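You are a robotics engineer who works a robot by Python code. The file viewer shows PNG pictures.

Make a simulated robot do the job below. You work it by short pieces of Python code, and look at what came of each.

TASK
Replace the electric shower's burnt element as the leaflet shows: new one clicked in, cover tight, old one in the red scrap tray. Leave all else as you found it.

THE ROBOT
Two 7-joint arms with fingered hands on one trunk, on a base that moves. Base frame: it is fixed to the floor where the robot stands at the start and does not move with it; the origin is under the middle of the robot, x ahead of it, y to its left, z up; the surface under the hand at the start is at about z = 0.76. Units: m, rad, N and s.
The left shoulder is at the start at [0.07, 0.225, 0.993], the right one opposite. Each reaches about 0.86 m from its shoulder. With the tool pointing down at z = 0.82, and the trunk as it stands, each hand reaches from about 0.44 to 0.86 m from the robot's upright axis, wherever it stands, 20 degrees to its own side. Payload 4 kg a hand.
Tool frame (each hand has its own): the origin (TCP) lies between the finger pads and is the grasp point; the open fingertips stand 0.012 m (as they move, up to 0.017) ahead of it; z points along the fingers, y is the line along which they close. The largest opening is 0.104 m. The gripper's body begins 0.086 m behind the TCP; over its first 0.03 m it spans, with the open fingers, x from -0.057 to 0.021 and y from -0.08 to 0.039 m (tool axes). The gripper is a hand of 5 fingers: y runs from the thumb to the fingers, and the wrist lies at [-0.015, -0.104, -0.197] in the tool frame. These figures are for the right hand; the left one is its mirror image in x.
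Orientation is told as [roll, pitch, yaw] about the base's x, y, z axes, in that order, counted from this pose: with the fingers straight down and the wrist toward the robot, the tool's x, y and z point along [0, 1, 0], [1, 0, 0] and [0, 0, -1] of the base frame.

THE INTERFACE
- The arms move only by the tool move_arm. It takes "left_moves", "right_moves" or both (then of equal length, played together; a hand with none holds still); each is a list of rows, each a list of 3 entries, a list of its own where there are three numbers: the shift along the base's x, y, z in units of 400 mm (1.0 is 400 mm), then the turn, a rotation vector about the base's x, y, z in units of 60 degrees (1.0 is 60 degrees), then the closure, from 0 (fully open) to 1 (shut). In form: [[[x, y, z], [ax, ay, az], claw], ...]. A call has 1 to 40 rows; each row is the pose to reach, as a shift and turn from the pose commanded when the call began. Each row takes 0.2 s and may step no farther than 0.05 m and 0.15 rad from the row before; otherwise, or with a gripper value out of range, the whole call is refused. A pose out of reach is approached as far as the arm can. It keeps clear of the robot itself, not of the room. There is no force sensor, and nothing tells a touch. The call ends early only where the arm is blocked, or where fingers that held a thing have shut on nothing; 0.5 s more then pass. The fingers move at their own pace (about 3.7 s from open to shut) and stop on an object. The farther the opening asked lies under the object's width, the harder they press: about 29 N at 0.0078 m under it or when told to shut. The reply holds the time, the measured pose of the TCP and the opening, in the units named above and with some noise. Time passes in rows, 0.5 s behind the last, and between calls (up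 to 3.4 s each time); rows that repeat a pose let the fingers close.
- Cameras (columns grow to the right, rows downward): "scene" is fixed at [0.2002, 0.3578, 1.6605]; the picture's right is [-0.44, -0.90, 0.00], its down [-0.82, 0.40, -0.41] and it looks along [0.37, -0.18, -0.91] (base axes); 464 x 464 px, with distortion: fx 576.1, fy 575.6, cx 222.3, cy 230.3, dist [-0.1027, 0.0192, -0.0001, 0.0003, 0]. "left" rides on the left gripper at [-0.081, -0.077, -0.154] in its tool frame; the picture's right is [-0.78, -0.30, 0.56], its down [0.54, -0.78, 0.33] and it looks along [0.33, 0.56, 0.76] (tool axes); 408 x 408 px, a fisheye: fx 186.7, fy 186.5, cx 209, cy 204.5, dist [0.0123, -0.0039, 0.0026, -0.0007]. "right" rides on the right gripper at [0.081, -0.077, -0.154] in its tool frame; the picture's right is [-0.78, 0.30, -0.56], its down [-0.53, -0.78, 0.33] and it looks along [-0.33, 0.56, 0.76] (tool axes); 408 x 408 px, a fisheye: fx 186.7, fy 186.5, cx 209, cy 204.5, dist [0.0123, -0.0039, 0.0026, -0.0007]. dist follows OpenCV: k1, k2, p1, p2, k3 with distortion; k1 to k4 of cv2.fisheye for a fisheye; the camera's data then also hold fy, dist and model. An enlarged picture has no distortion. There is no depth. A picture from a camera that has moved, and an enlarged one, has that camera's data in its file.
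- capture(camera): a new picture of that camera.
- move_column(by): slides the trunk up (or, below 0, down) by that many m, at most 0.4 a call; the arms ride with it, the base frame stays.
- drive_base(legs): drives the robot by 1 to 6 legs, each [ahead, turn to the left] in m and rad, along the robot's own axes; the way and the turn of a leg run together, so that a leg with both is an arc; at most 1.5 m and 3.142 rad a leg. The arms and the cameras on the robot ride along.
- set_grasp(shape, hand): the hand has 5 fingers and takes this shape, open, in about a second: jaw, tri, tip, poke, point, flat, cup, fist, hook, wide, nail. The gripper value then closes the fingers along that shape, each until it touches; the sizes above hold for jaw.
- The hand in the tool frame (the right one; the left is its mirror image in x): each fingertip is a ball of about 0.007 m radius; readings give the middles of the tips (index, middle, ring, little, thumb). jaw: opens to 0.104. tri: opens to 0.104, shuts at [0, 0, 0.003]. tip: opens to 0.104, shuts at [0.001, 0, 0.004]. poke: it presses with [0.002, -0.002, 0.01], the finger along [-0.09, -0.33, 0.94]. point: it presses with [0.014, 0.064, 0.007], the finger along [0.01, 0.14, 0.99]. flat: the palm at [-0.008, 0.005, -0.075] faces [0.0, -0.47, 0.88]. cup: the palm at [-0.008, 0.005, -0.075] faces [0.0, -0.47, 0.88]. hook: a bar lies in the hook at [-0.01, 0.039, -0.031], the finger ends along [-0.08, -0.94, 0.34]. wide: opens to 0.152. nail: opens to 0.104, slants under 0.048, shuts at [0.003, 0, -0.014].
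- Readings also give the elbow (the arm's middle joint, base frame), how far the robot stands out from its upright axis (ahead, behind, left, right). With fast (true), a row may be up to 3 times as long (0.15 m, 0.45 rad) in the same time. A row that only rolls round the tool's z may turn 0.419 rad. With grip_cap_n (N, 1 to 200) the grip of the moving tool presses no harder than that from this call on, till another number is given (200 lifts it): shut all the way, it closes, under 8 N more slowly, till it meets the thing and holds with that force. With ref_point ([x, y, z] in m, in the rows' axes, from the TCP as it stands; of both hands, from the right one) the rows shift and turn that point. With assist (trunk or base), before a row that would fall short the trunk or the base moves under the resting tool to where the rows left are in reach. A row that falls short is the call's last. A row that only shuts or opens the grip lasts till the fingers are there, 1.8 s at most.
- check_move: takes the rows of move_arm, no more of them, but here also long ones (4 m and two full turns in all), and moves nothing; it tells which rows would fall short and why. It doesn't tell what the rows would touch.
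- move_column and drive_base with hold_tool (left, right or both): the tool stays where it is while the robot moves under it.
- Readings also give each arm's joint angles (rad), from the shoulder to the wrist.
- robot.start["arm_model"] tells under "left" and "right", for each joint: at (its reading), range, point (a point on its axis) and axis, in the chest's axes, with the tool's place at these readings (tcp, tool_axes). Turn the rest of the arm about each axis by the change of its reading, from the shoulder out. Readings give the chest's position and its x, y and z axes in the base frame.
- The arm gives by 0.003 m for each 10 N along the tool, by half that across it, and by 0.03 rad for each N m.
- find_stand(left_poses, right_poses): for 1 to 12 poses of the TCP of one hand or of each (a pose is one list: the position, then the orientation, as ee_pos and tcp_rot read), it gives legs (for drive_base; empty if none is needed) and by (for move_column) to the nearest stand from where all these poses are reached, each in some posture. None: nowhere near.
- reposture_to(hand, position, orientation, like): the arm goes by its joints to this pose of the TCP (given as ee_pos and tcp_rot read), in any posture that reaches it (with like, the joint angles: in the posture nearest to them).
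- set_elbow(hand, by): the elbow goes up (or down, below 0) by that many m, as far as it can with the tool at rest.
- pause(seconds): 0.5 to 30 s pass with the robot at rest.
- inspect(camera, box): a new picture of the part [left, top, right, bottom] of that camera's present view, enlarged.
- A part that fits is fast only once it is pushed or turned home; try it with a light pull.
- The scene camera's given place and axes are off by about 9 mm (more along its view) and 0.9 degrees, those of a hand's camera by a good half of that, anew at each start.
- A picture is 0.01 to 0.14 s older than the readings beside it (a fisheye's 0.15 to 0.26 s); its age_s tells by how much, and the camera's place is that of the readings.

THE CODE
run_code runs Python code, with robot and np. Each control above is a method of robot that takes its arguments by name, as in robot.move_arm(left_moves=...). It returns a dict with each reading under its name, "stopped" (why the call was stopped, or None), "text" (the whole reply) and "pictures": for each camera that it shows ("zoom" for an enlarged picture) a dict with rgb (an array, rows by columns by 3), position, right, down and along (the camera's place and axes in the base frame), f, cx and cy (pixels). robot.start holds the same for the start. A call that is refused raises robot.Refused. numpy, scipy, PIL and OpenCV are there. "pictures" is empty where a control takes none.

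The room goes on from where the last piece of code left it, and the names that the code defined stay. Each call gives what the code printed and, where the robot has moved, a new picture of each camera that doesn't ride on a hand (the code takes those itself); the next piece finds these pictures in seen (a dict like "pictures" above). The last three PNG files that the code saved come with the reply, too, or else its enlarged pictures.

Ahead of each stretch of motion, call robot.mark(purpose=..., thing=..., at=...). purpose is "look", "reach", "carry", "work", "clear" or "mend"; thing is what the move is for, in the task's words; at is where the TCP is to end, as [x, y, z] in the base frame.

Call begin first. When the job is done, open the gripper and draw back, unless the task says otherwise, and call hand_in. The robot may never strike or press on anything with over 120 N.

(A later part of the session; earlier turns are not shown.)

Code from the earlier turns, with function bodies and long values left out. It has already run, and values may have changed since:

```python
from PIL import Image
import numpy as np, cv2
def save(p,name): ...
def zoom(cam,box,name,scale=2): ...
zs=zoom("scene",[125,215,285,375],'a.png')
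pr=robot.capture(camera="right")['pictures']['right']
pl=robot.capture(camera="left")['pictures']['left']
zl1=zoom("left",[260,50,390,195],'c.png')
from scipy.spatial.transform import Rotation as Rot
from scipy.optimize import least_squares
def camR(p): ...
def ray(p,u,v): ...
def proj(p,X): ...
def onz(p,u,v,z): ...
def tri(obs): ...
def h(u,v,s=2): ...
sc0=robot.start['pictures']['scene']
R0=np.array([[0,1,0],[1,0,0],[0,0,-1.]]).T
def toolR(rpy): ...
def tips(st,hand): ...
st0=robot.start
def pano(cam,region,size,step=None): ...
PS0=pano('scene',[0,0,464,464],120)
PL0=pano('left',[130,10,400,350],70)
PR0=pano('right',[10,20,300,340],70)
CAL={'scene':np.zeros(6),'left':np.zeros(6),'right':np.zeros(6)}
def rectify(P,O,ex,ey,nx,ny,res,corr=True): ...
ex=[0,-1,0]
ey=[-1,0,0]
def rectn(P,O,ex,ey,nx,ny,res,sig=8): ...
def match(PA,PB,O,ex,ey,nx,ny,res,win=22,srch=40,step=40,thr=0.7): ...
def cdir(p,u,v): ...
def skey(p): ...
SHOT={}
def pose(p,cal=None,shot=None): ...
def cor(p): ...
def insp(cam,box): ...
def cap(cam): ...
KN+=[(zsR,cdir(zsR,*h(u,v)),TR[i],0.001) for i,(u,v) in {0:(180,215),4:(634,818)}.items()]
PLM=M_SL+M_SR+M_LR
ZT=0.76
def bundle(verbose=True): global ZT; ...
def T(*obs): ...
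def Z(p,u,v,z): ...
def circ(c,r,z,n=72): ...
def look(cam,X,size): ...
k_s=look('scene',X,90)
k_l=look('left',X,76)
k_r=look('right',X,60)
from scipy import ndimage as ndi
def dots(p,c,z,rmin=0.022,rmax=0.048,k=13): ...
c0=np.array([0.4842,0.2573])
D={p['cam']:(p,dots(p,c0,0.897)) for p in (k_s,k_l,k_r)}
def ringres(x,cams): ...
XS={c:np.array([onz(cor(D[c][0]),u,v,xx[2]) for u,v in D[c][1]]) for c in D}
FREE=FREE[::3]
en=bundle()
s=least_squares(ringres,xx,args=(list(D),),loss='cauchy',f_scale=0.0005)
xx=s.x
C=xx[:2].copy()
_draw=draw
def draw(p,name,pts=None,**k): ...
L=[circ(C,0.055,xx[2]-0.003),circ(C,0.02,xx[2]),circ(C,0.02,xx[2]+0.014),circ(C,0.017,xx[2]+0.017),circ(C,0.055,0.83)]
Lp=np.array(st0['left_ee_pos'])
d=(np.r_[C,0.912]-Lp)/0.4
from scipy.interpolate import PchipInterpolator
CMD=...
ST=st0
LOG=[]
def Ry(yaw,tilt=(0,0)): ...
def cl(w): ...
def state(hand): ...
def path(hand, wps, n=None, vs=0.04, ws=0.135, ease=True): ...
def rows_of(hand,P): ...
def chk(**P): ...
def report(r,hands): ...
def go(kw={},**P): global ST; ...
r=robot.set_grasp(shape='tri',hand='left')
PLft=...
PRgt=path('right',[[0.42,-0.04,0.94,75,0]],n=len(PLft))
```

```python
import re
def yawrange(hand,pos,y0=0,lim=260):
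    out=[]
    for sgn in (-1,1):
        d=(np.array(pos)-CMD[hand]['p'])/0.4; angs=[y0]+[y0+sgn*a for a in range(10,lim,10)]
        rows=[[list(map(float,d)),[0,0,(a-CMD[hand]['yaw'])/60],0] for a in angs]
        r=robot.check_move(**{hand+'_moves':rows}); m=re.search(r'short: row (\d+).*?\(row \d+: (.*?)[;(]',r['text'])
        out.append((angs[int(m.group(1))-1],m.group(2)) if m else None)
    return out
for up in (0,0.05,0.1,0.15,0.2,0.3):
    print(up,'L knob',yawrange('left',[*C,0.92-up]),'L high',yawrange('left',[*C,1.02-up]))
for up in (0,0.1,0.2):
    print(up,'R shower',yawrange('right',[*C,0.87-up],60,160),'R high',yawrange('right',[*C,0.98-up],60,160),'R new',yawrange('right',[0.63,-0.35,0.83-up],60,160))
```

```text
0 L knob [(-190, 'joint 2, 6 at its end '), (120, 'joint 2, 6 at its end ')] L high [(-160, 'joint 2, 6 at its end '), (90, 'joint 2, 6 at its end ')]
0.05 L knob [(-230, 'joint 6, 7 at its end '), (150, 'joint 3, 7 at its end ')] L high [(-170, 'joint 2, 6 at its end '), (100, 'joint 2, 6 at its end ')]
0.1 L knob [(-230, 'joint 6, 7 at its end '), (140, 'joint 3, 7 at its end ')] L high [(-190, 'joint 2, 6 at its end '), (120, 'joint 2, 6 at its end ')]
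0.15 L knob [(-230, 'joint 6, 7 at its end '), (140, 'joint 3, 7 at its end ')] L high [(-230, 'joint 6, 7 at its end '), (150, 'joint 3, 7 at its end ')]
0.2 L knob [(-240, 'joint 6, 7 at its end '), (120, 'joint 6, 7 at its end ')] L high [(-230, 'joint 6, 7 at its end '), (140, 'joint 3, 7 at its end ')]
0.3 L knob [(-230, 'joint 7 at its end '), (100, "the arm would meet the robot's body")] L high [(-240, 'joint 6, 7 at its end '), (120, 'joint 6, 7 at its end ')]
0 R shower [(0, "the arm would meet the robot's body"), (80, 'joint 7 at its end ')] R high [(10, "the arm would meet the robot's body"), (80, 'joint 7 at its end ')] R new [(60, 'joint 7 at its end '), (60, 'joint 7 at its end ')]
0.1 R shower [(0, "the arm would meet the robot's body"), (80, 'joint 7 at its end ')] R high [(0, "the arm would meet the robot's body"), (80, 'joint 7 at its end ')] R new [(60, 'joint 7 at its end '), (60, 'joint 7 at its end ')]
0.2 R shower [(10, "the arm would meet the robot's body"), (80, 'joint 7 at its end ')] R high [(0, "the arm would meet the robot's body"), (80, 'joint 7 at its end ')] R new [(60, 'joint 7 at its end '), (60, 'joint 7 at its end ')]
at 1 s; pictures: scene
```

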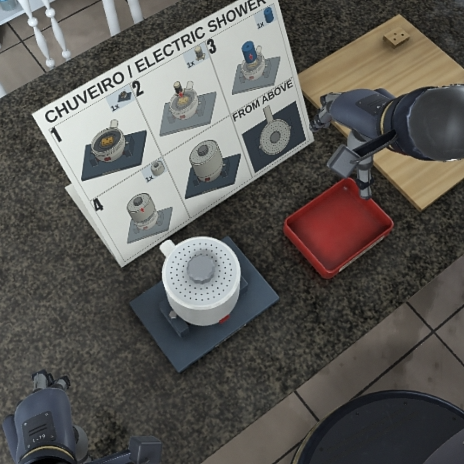

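```python
for up in (0,0.1,0.15):
    print(up,'R new',yawrange('right',[0.65,-0.35,0.83-up],0,160),'R new hi',yawrange('right',[0.65,-0.35,0.93-up],0,160),'tray',yawrange('right',[0.5,0.0,0.83-up],0,160))
AM=st0['arm_model']
def fk(hand,q,chest=(0,0,0.993)):
    m=AM[hand]; R=np.eye(3); t=np.zeros(3); pts=[]
    for i in range(7):
        a=np.array(m['axis'][i]); a=a/np.linalg.norm(a); p=np.array(m['point'][i]); pts.append(R@p+t)
        Ri=Rot.from_rotvec(a*(q[i]-m['at'][i])).as_matrix(); t=R@(p-Ri@p)+t; R=R@Ri
    return R@np.array(m['tcp'])+t+chest, R@np.array(m['tool_axes']).T, np.array(pts)+chest
def ik(hand,pos,yaw,q0,chest=(0,0,0.993),w=0.003):
    Rt=Ry(yaw).as_matrix()@R0; rg=np.array(AM[hand]['range'])
    def f(q):
        p,R,_=fk(hand,q,chest); return np.r_[p-pos,0.3*Rot.from_matrix(R@Rt.T).as_rotvec(),w*(q-q0)]
    s=least_squares(f,np.clip(q0,rg[:,0]+1e-3,rg[:,1]-1e-3),bounds=(rg[:,0],rg[:,1])); return s.x,np.linalg.norm(s.fun[:6])
qa=np.array(st0['right_joint angles']); qb=np.array([0.5,0.9,-0.6,1.5,-1.2,-1.5,0.])
for nm,q0 in (('now',qa),('flip',qa*[1,1,1,1,1,-1,1]+[0,0,0,0,np.pi,0,np.pi]),('leftlike',np.array(st0['left_joint angles']))):
    for pos in ([*C,0.87],[0.65,-0.35,0.83]):
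        for yaw in (20,40,70,100):
            q,e=ik('right',np.array(pos),yaw,q0,(0,0,1.093)); print(nm,np.round(pos,2),yaw,np.round(q,2),round(e,4),fk('right',q,(0,0,1.093))[2][3])
```

```text
0 R new [(-140, 'joint 6 at its end '), (20, 'joint 7 at its end ')] R new hi [(-130, 'joint 3, 6 at its end '), (20, 'joint 7 at its end ')] tray [None, (70, 'joint 7 at its end ')]
0.1 R new [(-140, 'the arm is stretched'), (30, 'joint 7 at its end ')] R new hi [(-140, 'joint 6 at its end '), (20, 'joint 7 at its end ')] tray [None, (80, 'joint 7 at its end ')]
0.15 R new [(-140, 'joint 4 at its end '), (30, 'joint 7 at its end ')] R new hi [(-140, 'joint 6 at its end '), (20, 'joint 7 at its end ')] tray [None, (80, 'joint 7 at its end ')]
now [0.49 0.26 0.87] 20 [ 1.57 -0.32 -1.65  1.26 -2.18  1.31 -1.8 ] 0.0 [ 0.3767 -0.1022  1.091 ]
now [0.49 0.26 0.87] 40 [ 1.54 -0.23 -1.62  1.31 -2.12  1.12 -2.16] 0.0001 [ 0.3864 -0.1306  1.0813]
now [0.49 0.26 0.87] 70 [ 1.43 -0.18 -1.48  1.22 -1.86  1.   -2.94] 0.0001 [ 0.3883 -0.1471  1.0506]
now [0.49 0.26 0.87] 100 [ 1.8  -0.15 -1.95  1.49 -1.57  0.49 -3.  ] 0.0965 [ 0.3871 -0.1591  1.1583]
now [ 0.65 -0.35  0.83] 20 [ 1.66  0.99 -1.92  1.42 -1.58  0.66 -3.  ] 0.0111 [ 0.2666 -0.4906  1.1042]
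now [ 0.65 -0.35  0.83] 40 [ 1.98  0.9  -2.44  1.59 -1.57  0.35 -3.  ] 0.0799 [ 0.2728 -0.4761  1.1648]
now [ 0.65 -0.35  0.83] 70 [ 1.98  0.86 -2.57  1.69 -1.95  0.13 -3.  ] 0.1678 [ 0.281  -0.4687  1.1666]
now [ 0.65 -0.35  0.83] 100 [ 1.41  0.43 -2.57  0.03 -2.86 -1.75 -2.11] 0.0778 [ 0.3686 -0.3516  1.029 ]
flip [0.49 0.26 0.87] 20 [ 1.57 -0.32 -1.65  1.26  0.97 -1.31  1.35] 0.0 [ 0.3767 -0.1022  1.091 ]
flip [0.49 0.26 0.87] 40 [ 1.54 -0.23 -1.62  1.31  1.03 -1.12  0.98] 0.0001 [ 0.3864 -0.1306  1.0813]
flip [0.49 0.26 0.87] 70 [ 1.43 -0.18 -1.48  1.22  1.28 -1.    0.2 ] 0.0001 [ 0.3883 -0.1471  1.0506]
flip [0.49 0.26 0.87] 100 [ 1.33 -0.28 -1.24  0.93  1.52 -1.21 -0.64] 0.0002 [ 0.3738 -0.1149  1.0241]
flip [ 0.65 -0.35  0.83] 20 [ 1.31  0.99 -1.38  1.37  1.43 -0.87  0.02] 0.0001 [ 0.2607 -0.4911  1.0463]
flip [ 0.65 -0.35  0.83] 40 [ 1.18  0.91 -1.1   1.19  1.62 -1.05 -0.56] 0.0001 [ 0.2727 -0.4754  1.0182]
flip [ 0.65 -0.35  0.83] 70 [ 1.21  0.7  -0.92  0.79  1.7  -1.44 -1.26] 0.0002 [ 0.3191 -0.4267  1.0118]
flip [ 0.65 -0.35  0.83] 100 [ 1.43  0.41 -1.01  0.14  1.63 -1.77 -1.99] 0.0122 [ 0.3777 -0.3409  1.0591]
leftlike [0.49 0.26 0.87] 20 [ 1.08 -0.4  -1.14  1.27  0.34 -1.61  0.95] 0.0003 [ 0.3357 -0.0795  0.9611]
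leftlike [0.49 0.26 0.87] 40 [ 0.94 -0.4  -0.95  1.31  0.33 -1.52  0.48] 0.0002 [ 0.3171 -0.0812  0.9274]
leftlike [0.49 0.26 0.87] 70 [ 0.94 -0.4  -0.8   1.22  0.6  -1.45 -0.15] 0.0002 [ 0.3186 -0.083   0.928 ]
leftlike [0.49 0.26 0.87] 100 [ 1.11 -0.4  -0.83  0.93  1.05 -1.44 -0.71] 0.0003 [ 0.3434 -0.0827  0.9739]
leftlike [ 0.65 -0.35  0.83] 20 [ 0.73  0.51 -0.09  1.37  0.72 -1.47 -0.33] 0.0001 [ 0.2782 -0.3834  0.8909]
leftlike [ 0.65 -0.35  0.83] 40 [ 0.82  0.5  -0.07  1.19  0.89 -1.55 -0.73] 0.0001 [ 0.2961 -0.3813  0.9092]
leftlike [ 0.65 -0.35  0.83] 70 [ 1.04  0.44 -0.06  0.79  0.94 -1.75 -1.34] 0.0003 [ 0.338  -0.365   0.9594]
leftlike [ 0.65 -0.35  0.83] 100 [ 1.39  0.35  0.02  0.15  0.62 -1.83 -2.02] 0.0122 [ 0.3783 -0.3388  1.0571]
at 1 s; pictures: scene
```

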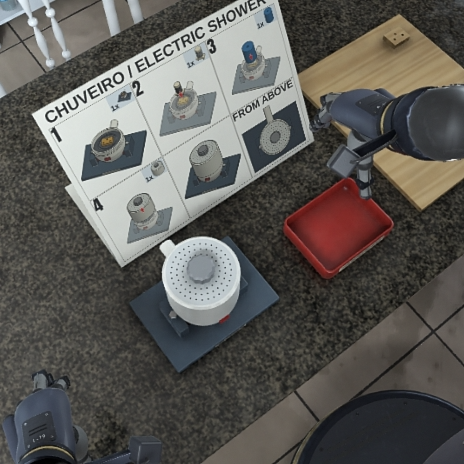

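```python
robot.mark(purpose='reach',thing="shower's cover (knob)",at=[float(C[0]),float(C[1]),0.92])
r=robot.move_column(by=0.10)
for k in CMD: CMD[k]['p']=CMD[k]['p']+[0,0,0.1]
report(r,['left','right'])
pw=np.array([0.42,-0.04,0.98])
q,e=ik('right',pw,60,np.array([1.3,0.4,-1.2,1.6,1.3,-1.2,0.0]),(0,0,1.093)); print(q,e)
robot.mark(purpose='clear',thing="room over the shower's cover",at=list(map(float,pw)))
r=robot.reposture_to(hand='right',position=list(map(float,pw)),orientation=[0,0,float(np.radians(60))],like=list(map(float,q)))
CMD['right']=dict(p=pw,R=Ry(60),c=0.0,yaw=60.0); ST=r
report(r,['left','right'])
```

```text
left pos [0.3631, 0.4908, 1.0118] err mm [ 0.4  0.2 -0.5] yaw 0.0 rot err deg [-0.23  0.11 -0.11] w 0.1018
   tips [[-0.0089, 0.0584, 0.0026], [0.0089, 0.0594, 0.0038], [0.0243, -0.0079, -0.0557], [0.0361, -0.0074, -0.0612], [-0.0002, -0.0593, 0.0022]]
   q [-0.145, 1.134, 0.969, 2.084, 1.367, -1.827, 0.148] elbow [0.0624, 0.5333, 0.9699]
right pos [0.5081, 0.0393, 1.1109] err mm [ 1.1  1.1 -1.1] yaw 0.0 rot err deg [0.   0.06 0.  ] w 0.1037
   tips [[0.0055, 0.0584, 0.0032], [-0.0109, 0.0584, 0.004], [-0.0281, 0.0588, -0.0002], [-0.0431, 0.0572, -0.0187], [-0.0004, -0.0589, 0.0013]]
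   q [1.936, 0.199, -1.321, 1.632, -1.838, 1.773, -1.772] elbow [0.3716, -0.2699, 1.2148]
t 2.7 stopped None chest [-0.0003, -0.0, 1.0945]
[ 1.3908  0.682  -1.0669  2.1731  1.4196 -1.3762  0.4024] 3.888116129234198e-05
left pos [0.3627, 0.4906, 1.0123] err mm [0. 0. 0.] yaw 0.0 rot err deg [-0.23  0.    0.  ] w 0.1018
   tips [[-0.0089, 0.0584, 0.0026], [0.0089, 0.0594, 0.0038], [0.0243, -0.0079, -0.0557], [0.0361, -0.0074, -0.0612], [-0.0002, -0.0593, 0.0022]]
   q [-0.145, 1.134, 0.969, 2.084, 1.367, -1.827, 0.148] elbow [0.0624, 0.5333, 0.9699]
right pos [0.4209, -0.0408, 0.9801] err mm [ 0.9 -0.8  0.1] yaw 60.0 rot err deg [0.01 0.13 0.1 ] w 0.1038
   tips [[0.0055, 0.0584, 0.0032], [-0.0109, 0.0584, 0.004], [-0.0281, 0.0588, -0.0002], [-0.0431, 0.0572, -0.0187], [-0.0004, -0.0589, 0.0013]]
   q [1.374, 0.677, -1.049, 2.173, 1.415, -1.391, 0.398] elbow [0.3357, -0.4189, 1.049]
t 8.1 stopped None chest [-0.0005, -0.0001, 1.0946]
at 8 s; pictures: scene
```

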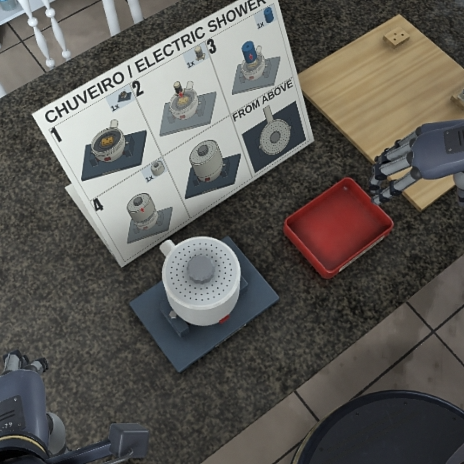

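```python
pl1=cap('left');pr1=cap('right')
Image.fromarray(np.hstack([pl1['rgb'],pr1['rgb']])).resize((1632,816),Image.LANCZOS).save('a.png')
ze=insp('scene',[386,60,464,138]); zsR1=insp('scene',[360,135,438,213]); zsL1=insp('scene',[0,340,78,418])
Image.fromarray(np.hstack([draw(ze,None,gain=1.3),draw(zsR1,None,tips(ST,'right'),gain=1.5)])).save('b.png')
PL1=pano('left',[130,10,400,350],70); PR1=pano('right',[10,20,300,340],70)
O=[0.90,0.70,0.76]
new=[]
for A_,B_ in ((PS0,PL1),(PS0,PR1),(PL0,PL1),(PR0,PR1)):
    M=match(A_,B_,[0.9,0.7,ZT],ex,ey,1000,740,0.001,srch=6,step=50,thr=0.85); print(len(M),np.mean([m['d'] for m in M],0),np.std([m['d'] for m in M],0)); new+=M
PLM=[m for m,e in zip(PLM,en) if e<0.001]+new
en=bundle()
draw(zsL1,'c.png',tips(ST,'left'),gain=1.5)
```

```text
54 [-0.9583  0.1906] [0.9301 1.2102]
31 [-2.0533 -1.4564] [0.9532 0.5185]
80 [-0.7992  0.876 ] [0.9242 1.17  ]
27 [-1.9594 -1.7774] [1.2599 1.1399]
CAL {'scene': array([-1.9, -5.9, 11.4, 14.6, -3.5,  4.1]), 'left': array([-3. ,  1.5, -4.1, 10.7,  8.3,  6.7]), 'right': array([ 1.7,  1. , -1.6, -9.8, -9. ,  0.4])} ZT 0.7596990577818636
sd [0.9 0.9 0.8 1.  1.  1.2 0.6 0.6 0.8 1.6 1.5 1.7 0.5 0.5 0.6 1.6 1.5 1.7
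 0.9]
shots [array([ 0.3,  0.1, -0.7, -0.1,  0.1, -0.3]), array([-0.3, -0.1,  0.7, -0.6, -0.2, -0.9]), array([-0.1,  0.1, -0.7, -0.4, -0.1,  0.6]), array([-0.1, -0.1,  0.7,  0.8,  0.7, -0.8])]
median 0.00013745732225996693 inl 405 420
known [1.  0.8 0.5 0.8 0.6 0.6 0.9 1.7 0.8 1.7] free [0.2 0.5 0.6 0.3 0.3 0.5 0.3 0.5 0.6 0.3 0.2 0.4 0.1 0.6 0.7 0.4 0.2 0.5
 0.4 0.4 0.5 0.3 0.2 0.5 0.3 0.3 0.4]
at 8 s; pictures: a.png, b.png, c.png
```

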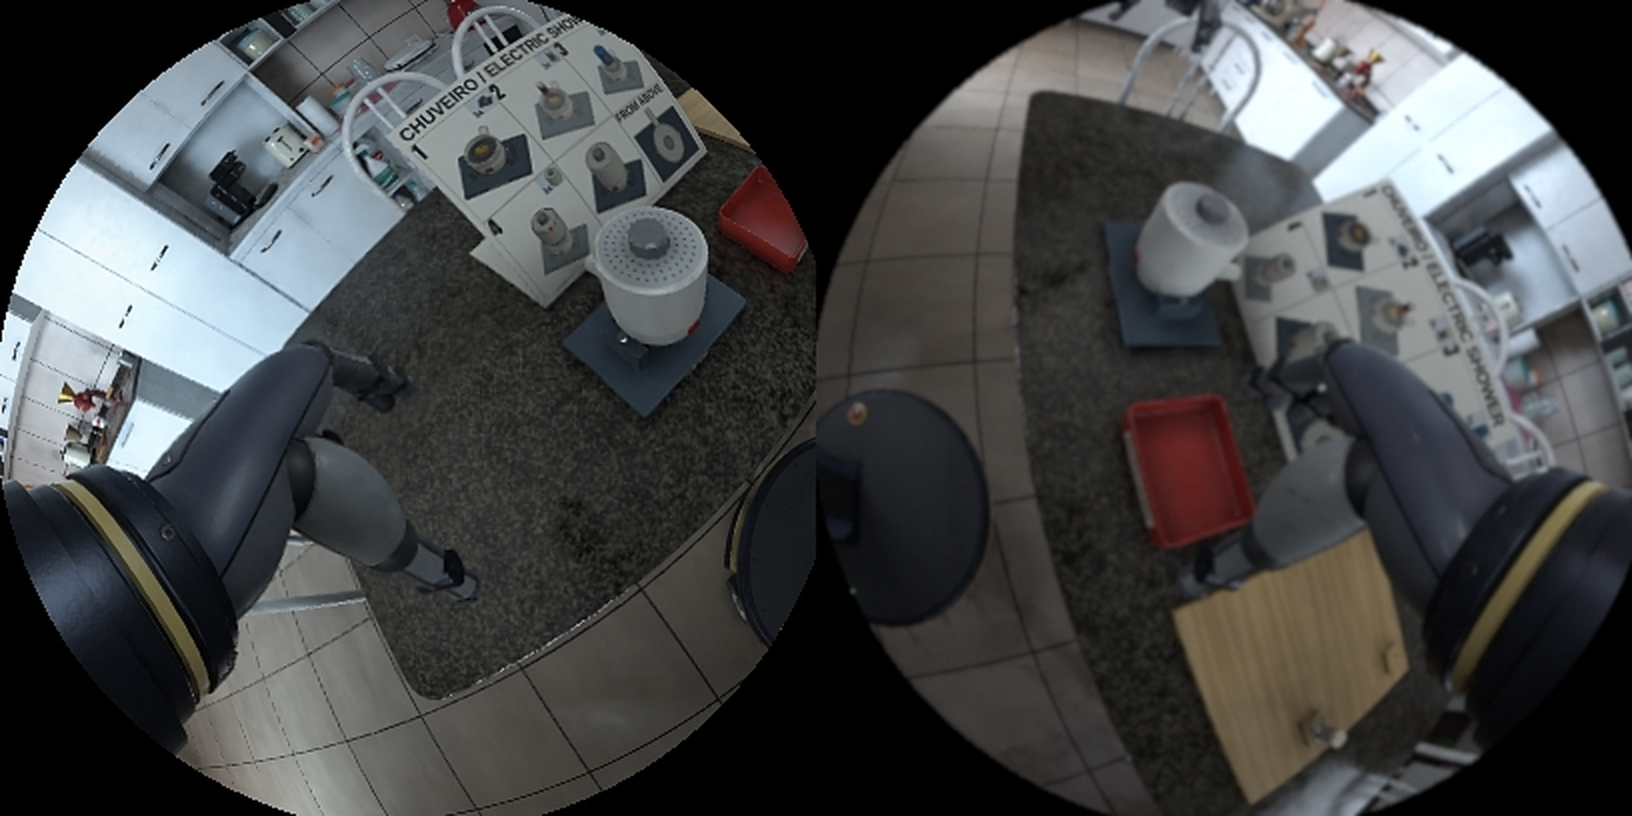

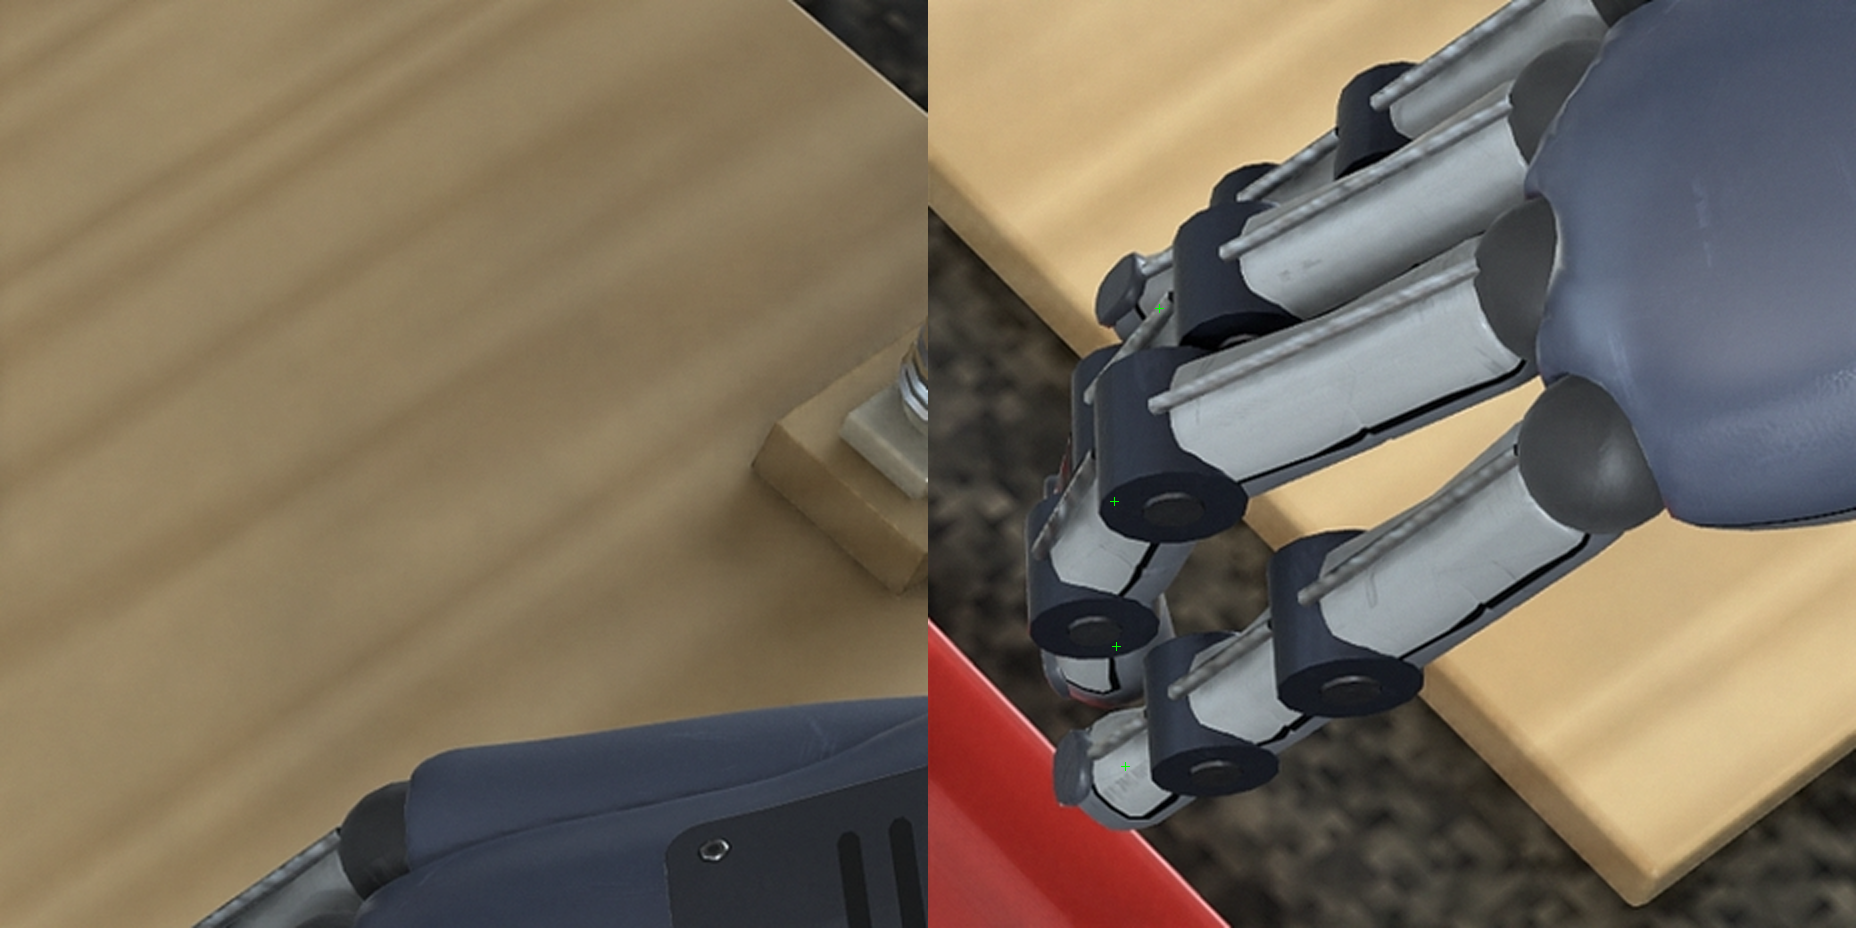

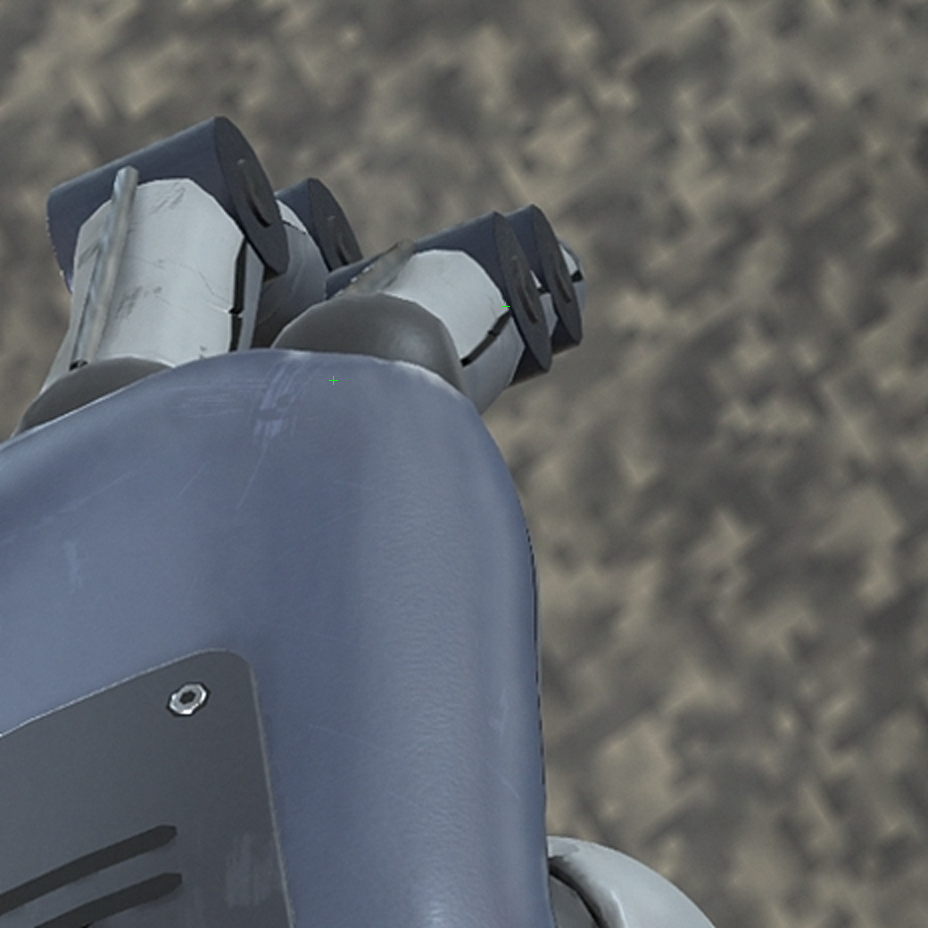

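```python
s=least_squares(ringres,xx,args=(list(D),),loss='cauchy',f_scale=0.0005); print(s.x,np.std(s.fun)); xx=s.x; C=xx[:2].copy()
PLft=path('left',[[0.455,0.33,0.99,-110,cl(0.075)],[C[0],C[1],0.945,-205,cl(0.06)]])
print(len(PLft)); r=chk(left=PLft)
if 'short' not in r['text']:
    robot.mark(purpose='reach',thing="shower's cover (knob)",at=[float(C[0]),float(C[1]),0.92])
    go(left=PLft)
    draw(cap('left'),'a.png',tips(ST,'left'))
    kl2=look('left',[*C,0.91],130); draw(kl2,'b.png',tips(ST,'left'),lines=[circ(C,0.042,xx[2]),circ(C,0.017,xx[2]+0.017)])
else: print(r['text'])
```

```text
[0.4849 0.257  0.9015 0.026  0.034  0.042 ] 0.00033377227226926977
27
every row is in reach
left pos [0.4839, 0.2574, 0.9459] err mm [-1.   0.4  0.9] yaw -205.0 rot err deg [-0.08 -0.03 -0.01] w 0.0611
   tips [[-0.0084, 0.0368, 0.0036], [0.0097, 0.0383, 0.0044], [0.0254, -0.0073, -0.0561], [0.0358, -0.0082, -0.0623], [-0.0006, -0.0376, 0.0034]]
   q [-1.154, 2.562, 1.061, 1.449, 2.154, -1.976, -2.817] elbow [0.3361, 0.3913, 1.1998]
t 13.7 stopped None chest [-0.0005, -0.0002, 1.094]
{"left joints allow a turn about the tool's z of": [0.175, -3.142]}
at 14 s; pictures: scene, a.png, b.png
```

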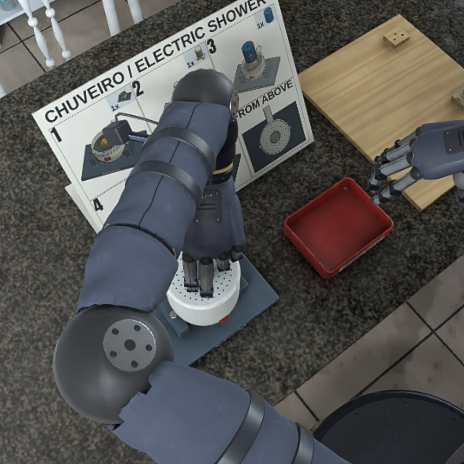

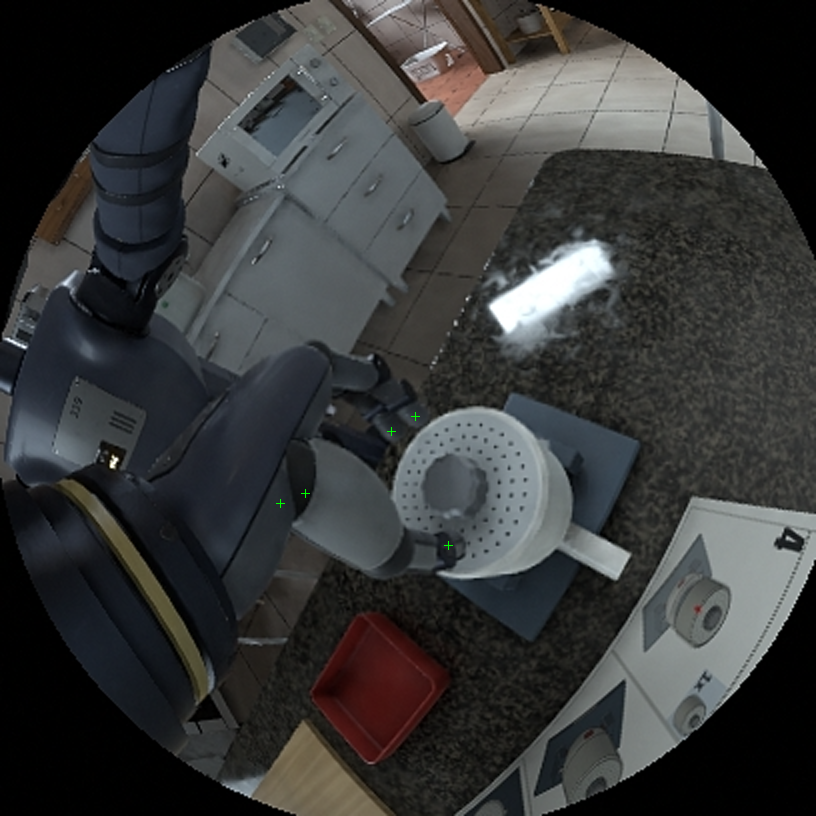

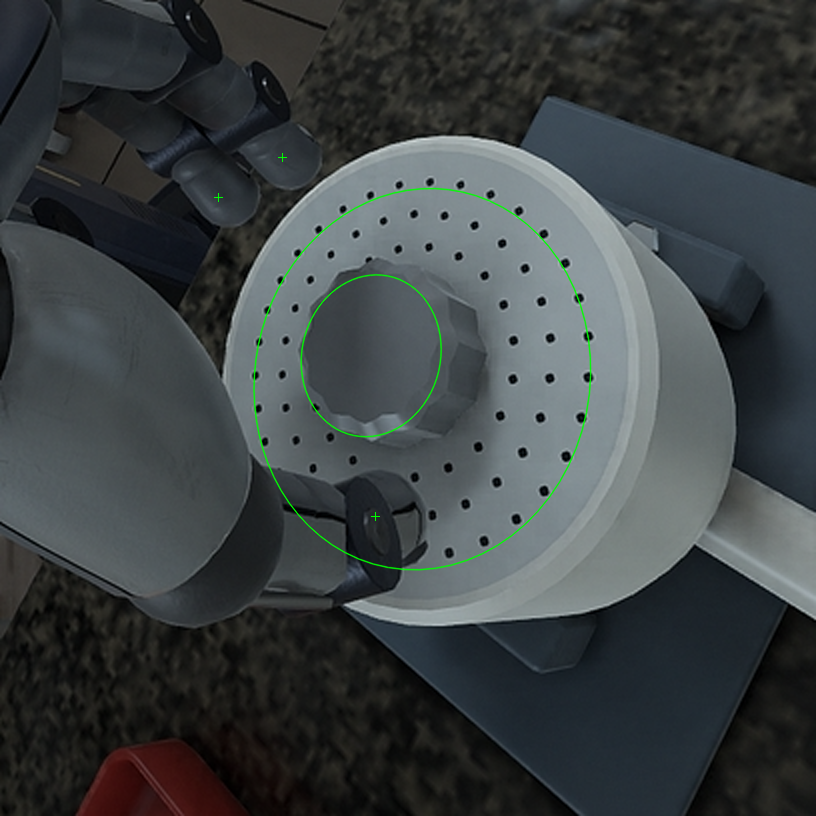

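```python
def coverfit(p,c,z,fixz=False,tilt=False,k=15,d=None):
    d=dots(p,np.array(c),z,k=k) if d is None else d; q=cor(p); rs=[ray(q,u,v) for u,v in d]; o=rs[0][0]; W=np.array([r[1] for r in rs])
    def pts(x):
        n=np.array([x[3],x[4],1.]) if tilt else np.array([0,0,1.]); P0=np.array([x[0],x[1],z if fixz else x[2]])
        return o+W*(((P0-o)@n)/(W@n))[:,None]-P0
    def f(x):
        r=np.linalg.norm(pts(x),axis=1); e=r[:,None]-np.array([.026,.034,.042]); return e[np.arange(len(r)),np.abs(e).argmin(1)]
    s=least_squares(f,[c[0],c[1],z,0,0],loss='cauchy',f_scale=0.001,x_scale=0.001); s=least_squares(f,s.x,loss='cauchy',f_scale=0.0002,x_scale=0.001)
    return s.x,float(np.median(np.abs(s.fun))),len(d),pts(s.x),d
print(coverfit(kl2,C,xx[2])[:3],coverfit(kl2,C,xx[2],tilt=True)[:3])
PL2=pano('left',[180,70,400,340],70)
M=match(PS0,PL2,[0.9,0.7,ZT],ex,ey,1000,740,0.001,srch=8,step=35,thr=0.85); print(len(M),np.mean([m['d'] for m in M],0),np.std([m['d'] for m in M],0))
PLM=[m for m,e in zip(PLM,en) if e<0.001]+M
_,_,_,P2,d2=coverfit(kl2,C,xx[2]); _,_,_,P0,d0=coverfit(k_s,C,xx[2],fixz=True); _,_,_,Pr,dr=coverfit(k_r,C,xx[2],fixz=True)
HOLES0=P0.copy(); FREE=[]
for i in range(0,len(P0),5):
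    F=[(k_s,cdir(k_s,*d0[i]))]
    for p,P,d in ((kl2,P2,d2),(k_r,Pr,dr)):
        dd=np.linalg.norm(P-P0[i],axis=1)
        if dd.min()<0.001: F.append((p,cdir(p,*d[dd.argmin()])))
    if len(F)==3: FREE.append(F)
T2=tips(ST,'left'); KN+=[(kl2,cdir(kl2,*h(286,154)),T2[0],0.0007),(kl2,cdir(kl2,*h(224,192)),T2[1],0.0007)]
en=bundle()
print(coverfit(kl2,C,xx[2])[:3],coverfit(k_s,C,xx[2])[:3],coverfit(k_r,C,xx[2])[:3]); print(SHOT[kl2['_k']])
```

```text
(array([0.483 , 0.2583, 0.9001, 0.    , 0.    ]), 4.524579669223233e-05, 71) (array([0.4829, 0.2583, 0.8999, 0.0013, 0.0024]), 3.9086758935370086e-05, 71)
46 [0.4949 0.1105] [2.1622 3.7402]
CAL {'scene': array([-0.8, -5.1, 10.5, 15.1, -5. ,  3.1]), 'left': array([-3. ,  1.4, -5.3,  6.6,  5.4,  0.1]), 'right': array([ 1.7,  1. , -2.1, -8.8, -9.2, -0.3])} ZT 0.7600893602684647
sd [0.7 0.8 0.7 0.8 0.9 0.8 0.4 0.4 0.4 1.3 1.2 1.3 0.5 0.5 0.5 1.5 1.5 1.5
 0.5]
shots [array([ 0.5,  0. , -1. ,  0.6,  0.5, -7. ]), array([-0.1, -0.2,  0.5,  0.2,  0.1, -7.6]), array([ 0.3, -0.3,  0.7,  1.7,  0.1, 14. ]), array([ 0.1,  0.3, -0.7, -0.6, -0.4,  0.7]), array([-0.3, -0.1,  0.7,  1.1,  0.6, -0.8])]
median 0.00013860393689759935 inl 445 451
known [0.2 0.4 1.  1.9 0.8 0.5 1.  2.1 0.8 1.5 1.2 0.8] free [0.2 0.3 0.2 0.4 0.3 0.3 0.1 0.2 0.2 0.1 0.2 0.2 0.2 0.3 0.2 0.3 0.1 0.2
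 0.3 0.2 0.3 0.3 0.3 0.3 0.3 0.4 0.3 0.3 0.2 0.3]
(array([0.4842, 0.2574, 0.9017, 0.    , 0.    ]), 4.851240667006623e-05, 71) (array([0.4844, 0.2574, 0.9015, 0.    , 0.    ]), 3.6745581050542236e-05, 78) (array([0.4842, 0.2572, 0.9018, 0.    , 0.    ]), 4.995673456807681e-05, 74)
[ 0.0003 -0.0003  0.0007  0.0017  0.0001  0.014 ]
at 14 s; pictures: 272_zoom.png, 273_zoom.png, 274_zoom.png
```

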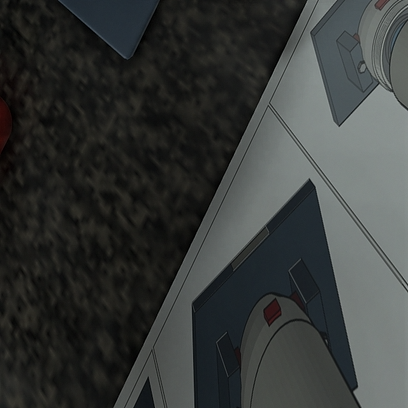

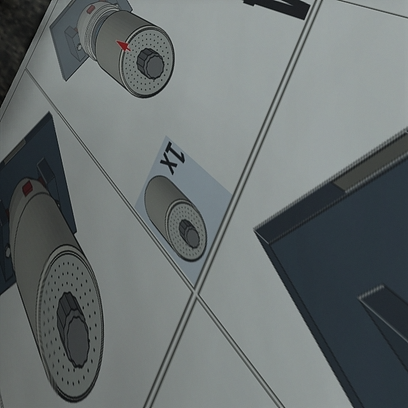

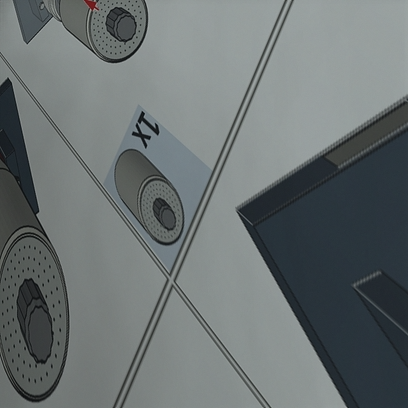

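```python
def bundle(verbose=True):
    global ZT
    pics=[m[k] for m in PLM for k in 'ab']+[k[0] for k in KN]+[o[0] for F in FREE for o in F]
    for p in pics: pose(p)
    keys=sorted({p['_k'] for p in pics if p['cam']!='scene'}); rep={p['_k']:p for p in pics}
    allk=list(rep); idx={k:i for i,k in enumerate(allk)}
    ia=np.array([idx[m['a']['_k']] for m in PLM]); ib=np.array([idx[m['b']['_k']] for m in PLM])
    da=np.array([m['da'] for m in PLM]); db=np.array([m['db'] for m in PLM]); onT=np.array([m.get('T',True) for m in PLM])
    def unpack(x): return {'scene':x[:6],'left':x[6:12],'right':x[12:18]},x[18],{k:x[19+6*i:25+6*i] for i,k in enumerate(keys)}
    def f(x,parts=False):
        cal,zt,sh=unpack(x); PP=[pose(rep[k],cal,sh) for k in allk]; Os=np.array([a for a,b in PP]); Rs=np.array([b for a,b in PP])
        A=np.einsum('nji,nj->ni',Rs[ia],da);B=np.einsum('nji,nj->ni',Rs[ib],db)
        XA=Os[ia]+A*((zt-Os[ia][:,2])/A[:,2])[:,None];XB=Os[ib]+B*((zt-Os[ib][:,2])/B[:,2])[:,None]
        e=(XA-XB)[:,:2]; n=np.cross(A,B); n/=np.linalg.norm(n,axis=1)[:,None]
        e[~onT,0]=((Os[ia]-Os[ib])*n).sum(1)[~onT]; e[~onT,1]=0
        r1=e/0.0003; nn=np.linalg.norm(r1,axis=1,keepdims=True)+1e-9; r1=r1/nn*np.sqrt(np.log1p(nn**2))
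        r2=[]
        for p,d,X,s in KN:
            o,R=pose(p,cal,{}); r2.append(np.cross(R.T@d,X-o)/s)
        r4=[]
        for F in FREE:
            Am=np.zeros((3,3));b=np.zeros(3);L=[]
            for p,d in F:
                o,R=PP[idx[p['_k']]]; w=R.T@d; M=np.eye(3)-np.outer(w,w); Am+=M;b+=M@o;L.append((o,M))
            X=np.linalg.solve(Am,b); r4+=[M@(X-o)/0.0003 for o,M in L]
        r3=[cal['scene']/np.r_[.006,.006,.010,[.011]*3],cal['left']/np.r_[[.0035]*3,[.007]*3],cal['right']/np.r_[[.0035]*3,[.007]*3],[(zt-.76)/.002]]+[v/SPR for v in sh.values()]
        if parts: return e,r2,r4
        return np.concatenate([r1.ravel()]+r2+r4+r3)
    x0=np.concatenate([CAL['scene'],CAL['left'],CAL['right'],[ZT]]+[SHOT.get(k,np.zeros(6)) for k in keys])
    s=least_squares(f,x0,x_scale=0.001); cal,ZT,sh=unpack(s.x); CAL.update(cal); SHOT.update(sh)
    e,r2,r4=f(s.x,True); en=np.linalg.norm(e,axis=1)
    if verbose:
        print('CAL',{k:np.round(v*1000,1) for k,v in CAL.items()},'ZT',ZT)
        for k,v in sh.items(): print('  ',k[0],np.array(k[1:4]),np.round(v*1000,1))
        print('median',np.median(en),'inl',(en<.001).sum(),len(en)); print('known',np.round([np.linalg.norm(r) for r in r2],1),'free max',max(np.linalg.norm(r) for r in r4))
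    return en
SPR=np.r_[[.0007]*3,.003,.003,.009]
en=bundle()
cf=coverfit(kl2,C,xx[2])[0]; print(cf,coverfit(k_s,C,xx[2])[0]); C=cf[:2].copy(); ZC=cf[2]
robot.mark(purpose='reach',thing="shower's cover (knob)",at=[float(C[0]),float(C[1]),0.914])
gx,gy=C[0]+0.0004,C[1]-0.0002; gz=ZC+0.0122
P=path('left',[[gx,gy,gz,-205,cl(0.056)]],vs=0.012)
P=np.vstack([P,np.r_[P[-1][:4],1,0,0]])
go(left=P)
kl3=look('left',[*C,0.91],130); draw(kl3,'a.png',tips(ST,'left'),lines=[circ(C,0.042,ZC)],gain=1.3)
kr3=look('right',[*C,0.88],75); draw(kr3,'b.png',tips(ST,'left'),gain=1.3)
ks3=look('scene',[*C,0.87],160); draw(ks3,'c.png',gain=1.3)
```

```text
CAL {'scene': array([-1.1, -4.9, 11. , 15.4, -4.3,  3. ]), 'left': array([-2.8,  0.9, -4.9,  6. ,  5. , -0.3]), 'right': array([ 1.8,  1.1, -1.7, -9.5, -8.1,  0.9])} ZT 0.7600551706488321
   left [0.2862 0.4091 1.0671] [ 0.1 -0.1 -1.1 -0.1  0.3 -8. ]
   left [0.287  0.409  1.1655] [-0.5 -0.3  0.4 -0.4  0.  -8.6]
   left [0.5881 0.2991 1.0983] [ 0.6 -0.9  0.8  1.3  0.5 13.9]
   right [ 0.3105 -0.0667  1.1361] [-0.4  0.2 -0.7 -0.9  0.4  2.5]
   right [0.4309 0.1207 1.1668] [-0.5  0.2  0.7  1.   0.9  1. ]
median 0.00012561068243363804 inl 447 451
known [0.7 0.6 1.3 1.8 0.6 0.4 0.8 1.7 0.7 1.5 0.5 1.2] free max 0.3738498699161039
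[0.4842 0.2572 0.9017 0.     0.    ] [0.4845 0.2571 0.9011 0.     0.    ]
left pos [0.4847, 0.2586, 0.9345] err mm [ 0.1  1.6 20.6] yaw -205.0 rot err deg [-0.08 -0.03  0.1 ] w 0.0568
   tips [[-0.0077, 0.0367, 0.0043], [0.0089, 0.0353, 0.0044], [0.0249, -0.0063, -0.0543], [0.0358, -0.0082, -0.0623], [-0.0002, -0.0358, 0.0031]]
   q [-1.169, 2.559, 1.051, 1.457, 2.142, -1.953, -2.817] elbow [0.3348, 0.3916, 1.1931]
t 14.6 stopped None chest [-0.0007, -0.0004, 1.094]
{'left hand out of reach, approached as far as the arm can': 'row 2 (row 2: joint 1, 2 at its end (1 is at the shoulder); short by 0.009 m and 0.0 rad)', "left joints allow a turn about the tool's z of": [0.175, -2.967]}
at 15 s; pictures: scene, a.png, b.png, c.png
```

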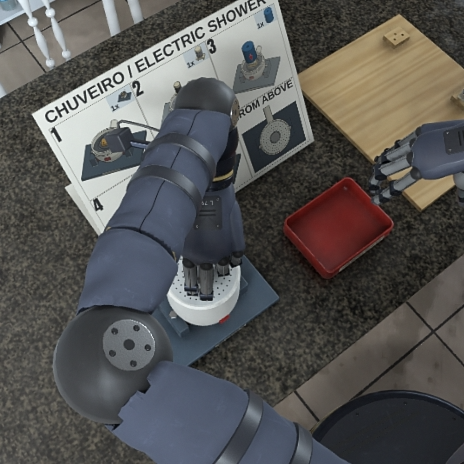

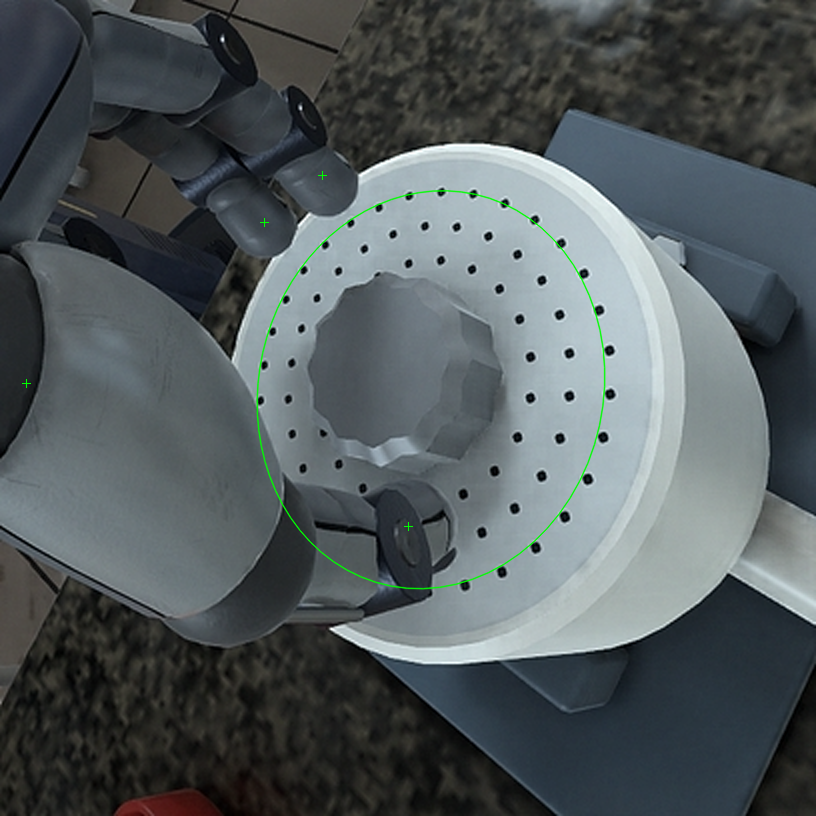

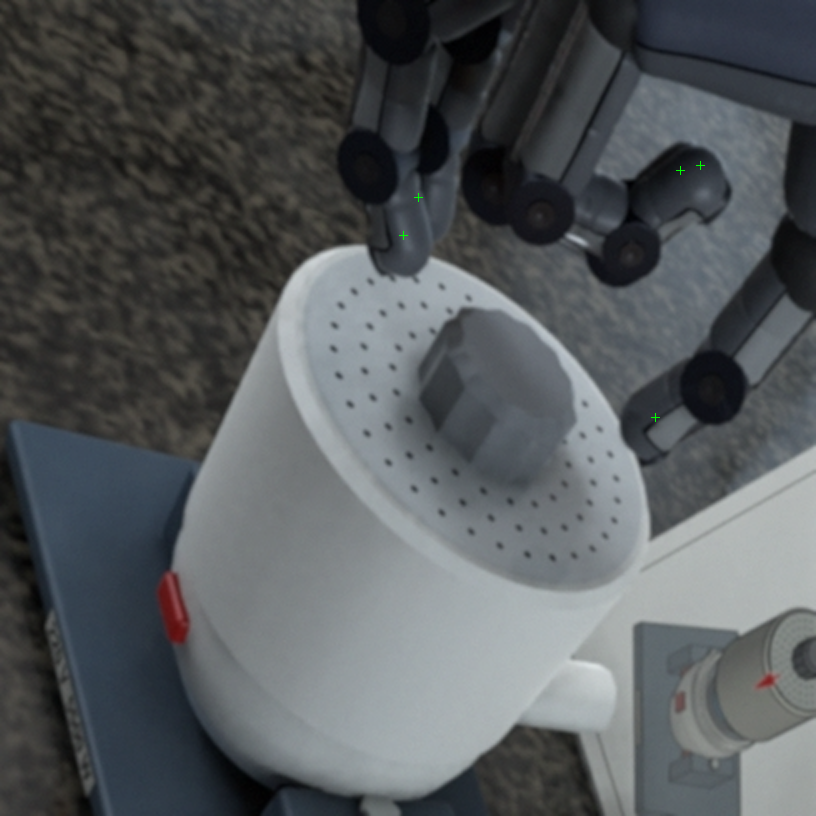

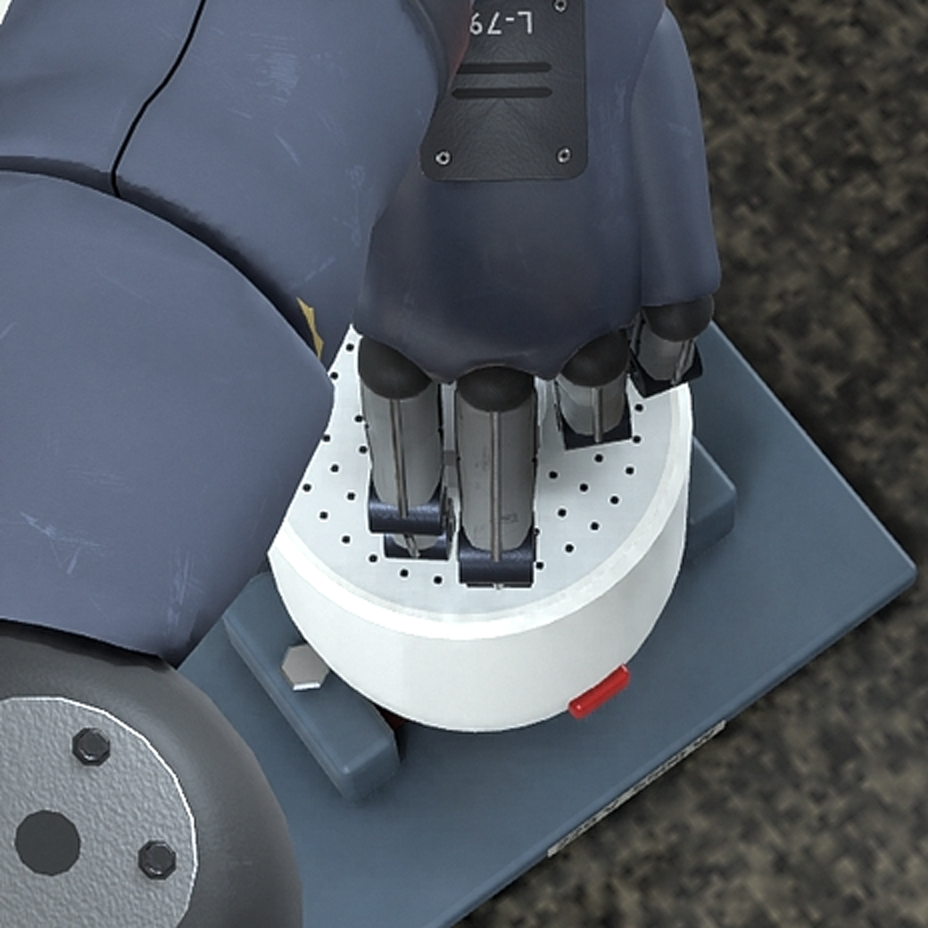

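```python
def cmdpos(hand,n=5):
    R=CMD[hand]['R'].as_matrix()@R0; out=[]
    for k in range(n):
        d=np.ones(3)*(k/n)*0.001
        r=robot.check_move(**{hand+'_moves':[[list(d/0.4),[0,0,0],CMD[hand]['c']]]})
        tp=np.array([v for kk,v in r.items() if 'fingertips at the last' in kk][0])
        out.append(tp-d-np.array(ST[hand+'_fingertips'])@R.T)
    out=np.array(out).mean(0); return out.mean(0),out.std(0)
print(cmdpos('left'),cmdpos('right'),CMD['right']['p'])
CMD['left']['p']=cmdpos('left')[0]; CMD['left']['c']=cl(0.057)
for y0 in (-200,-190,-180):
    P=path('left',[[gx,gy,gz,y0,cl(0.056)]],vs=0.012)
    n0=len(P)
    P=np.vstack([P]+[np.r_[gx,gy,gz,y0+a,1,0,0] for a in range(10,340,10)])
    print(y0,n0); chk(left=P)
```

```text
(array([0.484 , 0.2582, 0.9338]), array([0.0004, 0.0001, 0.0003])) (array([ 0.4199, -0.0399,  0.9799]), array([0.0003, 0.0002, 0.0004])) [ 0.42 -0.04  0.98]
-200 2
left hand would fall short: row 2, 35 (row 2: joint 1, 2 at its end (1 is at the shoulder); short by 0.01 m and 0.035 rad; another posture of the arm reaches the last pose; with assist the robot looks for a place from which the rows are in reach)
-190 2
left hand would fall short: row 34, 35 (row 34: joint 1, 2, 7 at its end (1 is at the shoulder); short by 0.002 m and 0.209 rad; another posture of the arm reaches the last pose; with assist the robot looks for a place from which the rows are in reach)
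-180 4
left hand would fall short: row 35, 36, 37 (row 35: joint 1, 2, 7 at its end (1 is at the shoulder); short by 0.002 m and 0.209 rad; another posture of the arm reaches the last pose; with assist the robot looks for a place from which the rows are in reach)
at 15 s; pictures: scene
```

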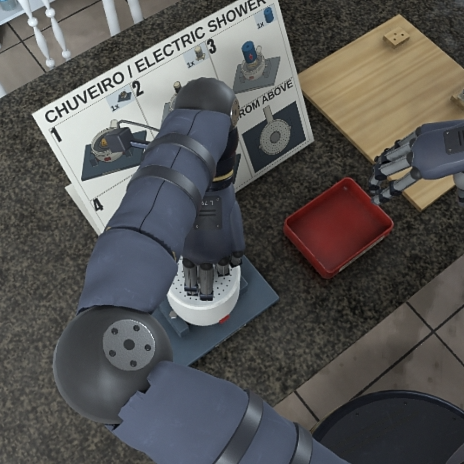

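```python
def safe_go(kw={},**P):
    r=robot.check_move(**{k+'_moves':rows_of(k,v) for k,v in P.items()})
    if 'fall short' in r['text']: print('NOT MOVED',r['text']); raise RuntimeError('out of reach')
    return go(kw,**P)
gx,gy=C[0],C[1]+0.0002
P=path('left',[[gx,gy,gz+0.012,-191,cl(0.056)],[gx,gy,gz,-185,cl(0.052)]],vs=0.010)
P=np.vstack([P,np.r_[P[-1][:4],1,0,0]])
robot.mark(purpose='reach',thing="shower's cover (knob)",at=[float(gx),float(gy),float(gz)])
safe_go(left=P)
kl3=look('left',[*C,0.91],130); draw(kl3,'a.png',tips(ST,'left'),lines=[circ(C,0.042,ZC)],gain=1.3)
kr3=look('right',[*C,0.88],75); draw(kr3,'b.png',tips(ST,'left'),gain=1.3)
print(coverfit(kl3,C,ZC)[:3])
```

```text
left pos [0.4845, 0.2574, 0.9146] err mm [0.3 0.  0.7] yaw -185.0 rot err deg [-0.07 -0.11  0.15] w 0.0268
   tips [[-0.0083, 0.0218, 0.0039], [0.0091, 0.0222, 0.0028], [0.0239, -0.0077, -0.0599], [0.0362, -0.008, -0.0669], [-0.0005, -0.0219, 0.0033]]
   q [-1.162, 2.553, 0.942, 1.391, 2.314, -1.827, -2.604] elbow [0.336, 0.3934, 1.1985]
t 17.4 stopped None chest [-0.0003, -0.0003, 1.0946]
{"left joints allow a turn about the tool's z of": [0.0, -2.618]}
(array([0.4858, 0.258 , 0.9012, 0.    , 0.    ]), 5.823028286574064e-05, 58)
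at 17 s; pictures: scene, a.png, b.png
```

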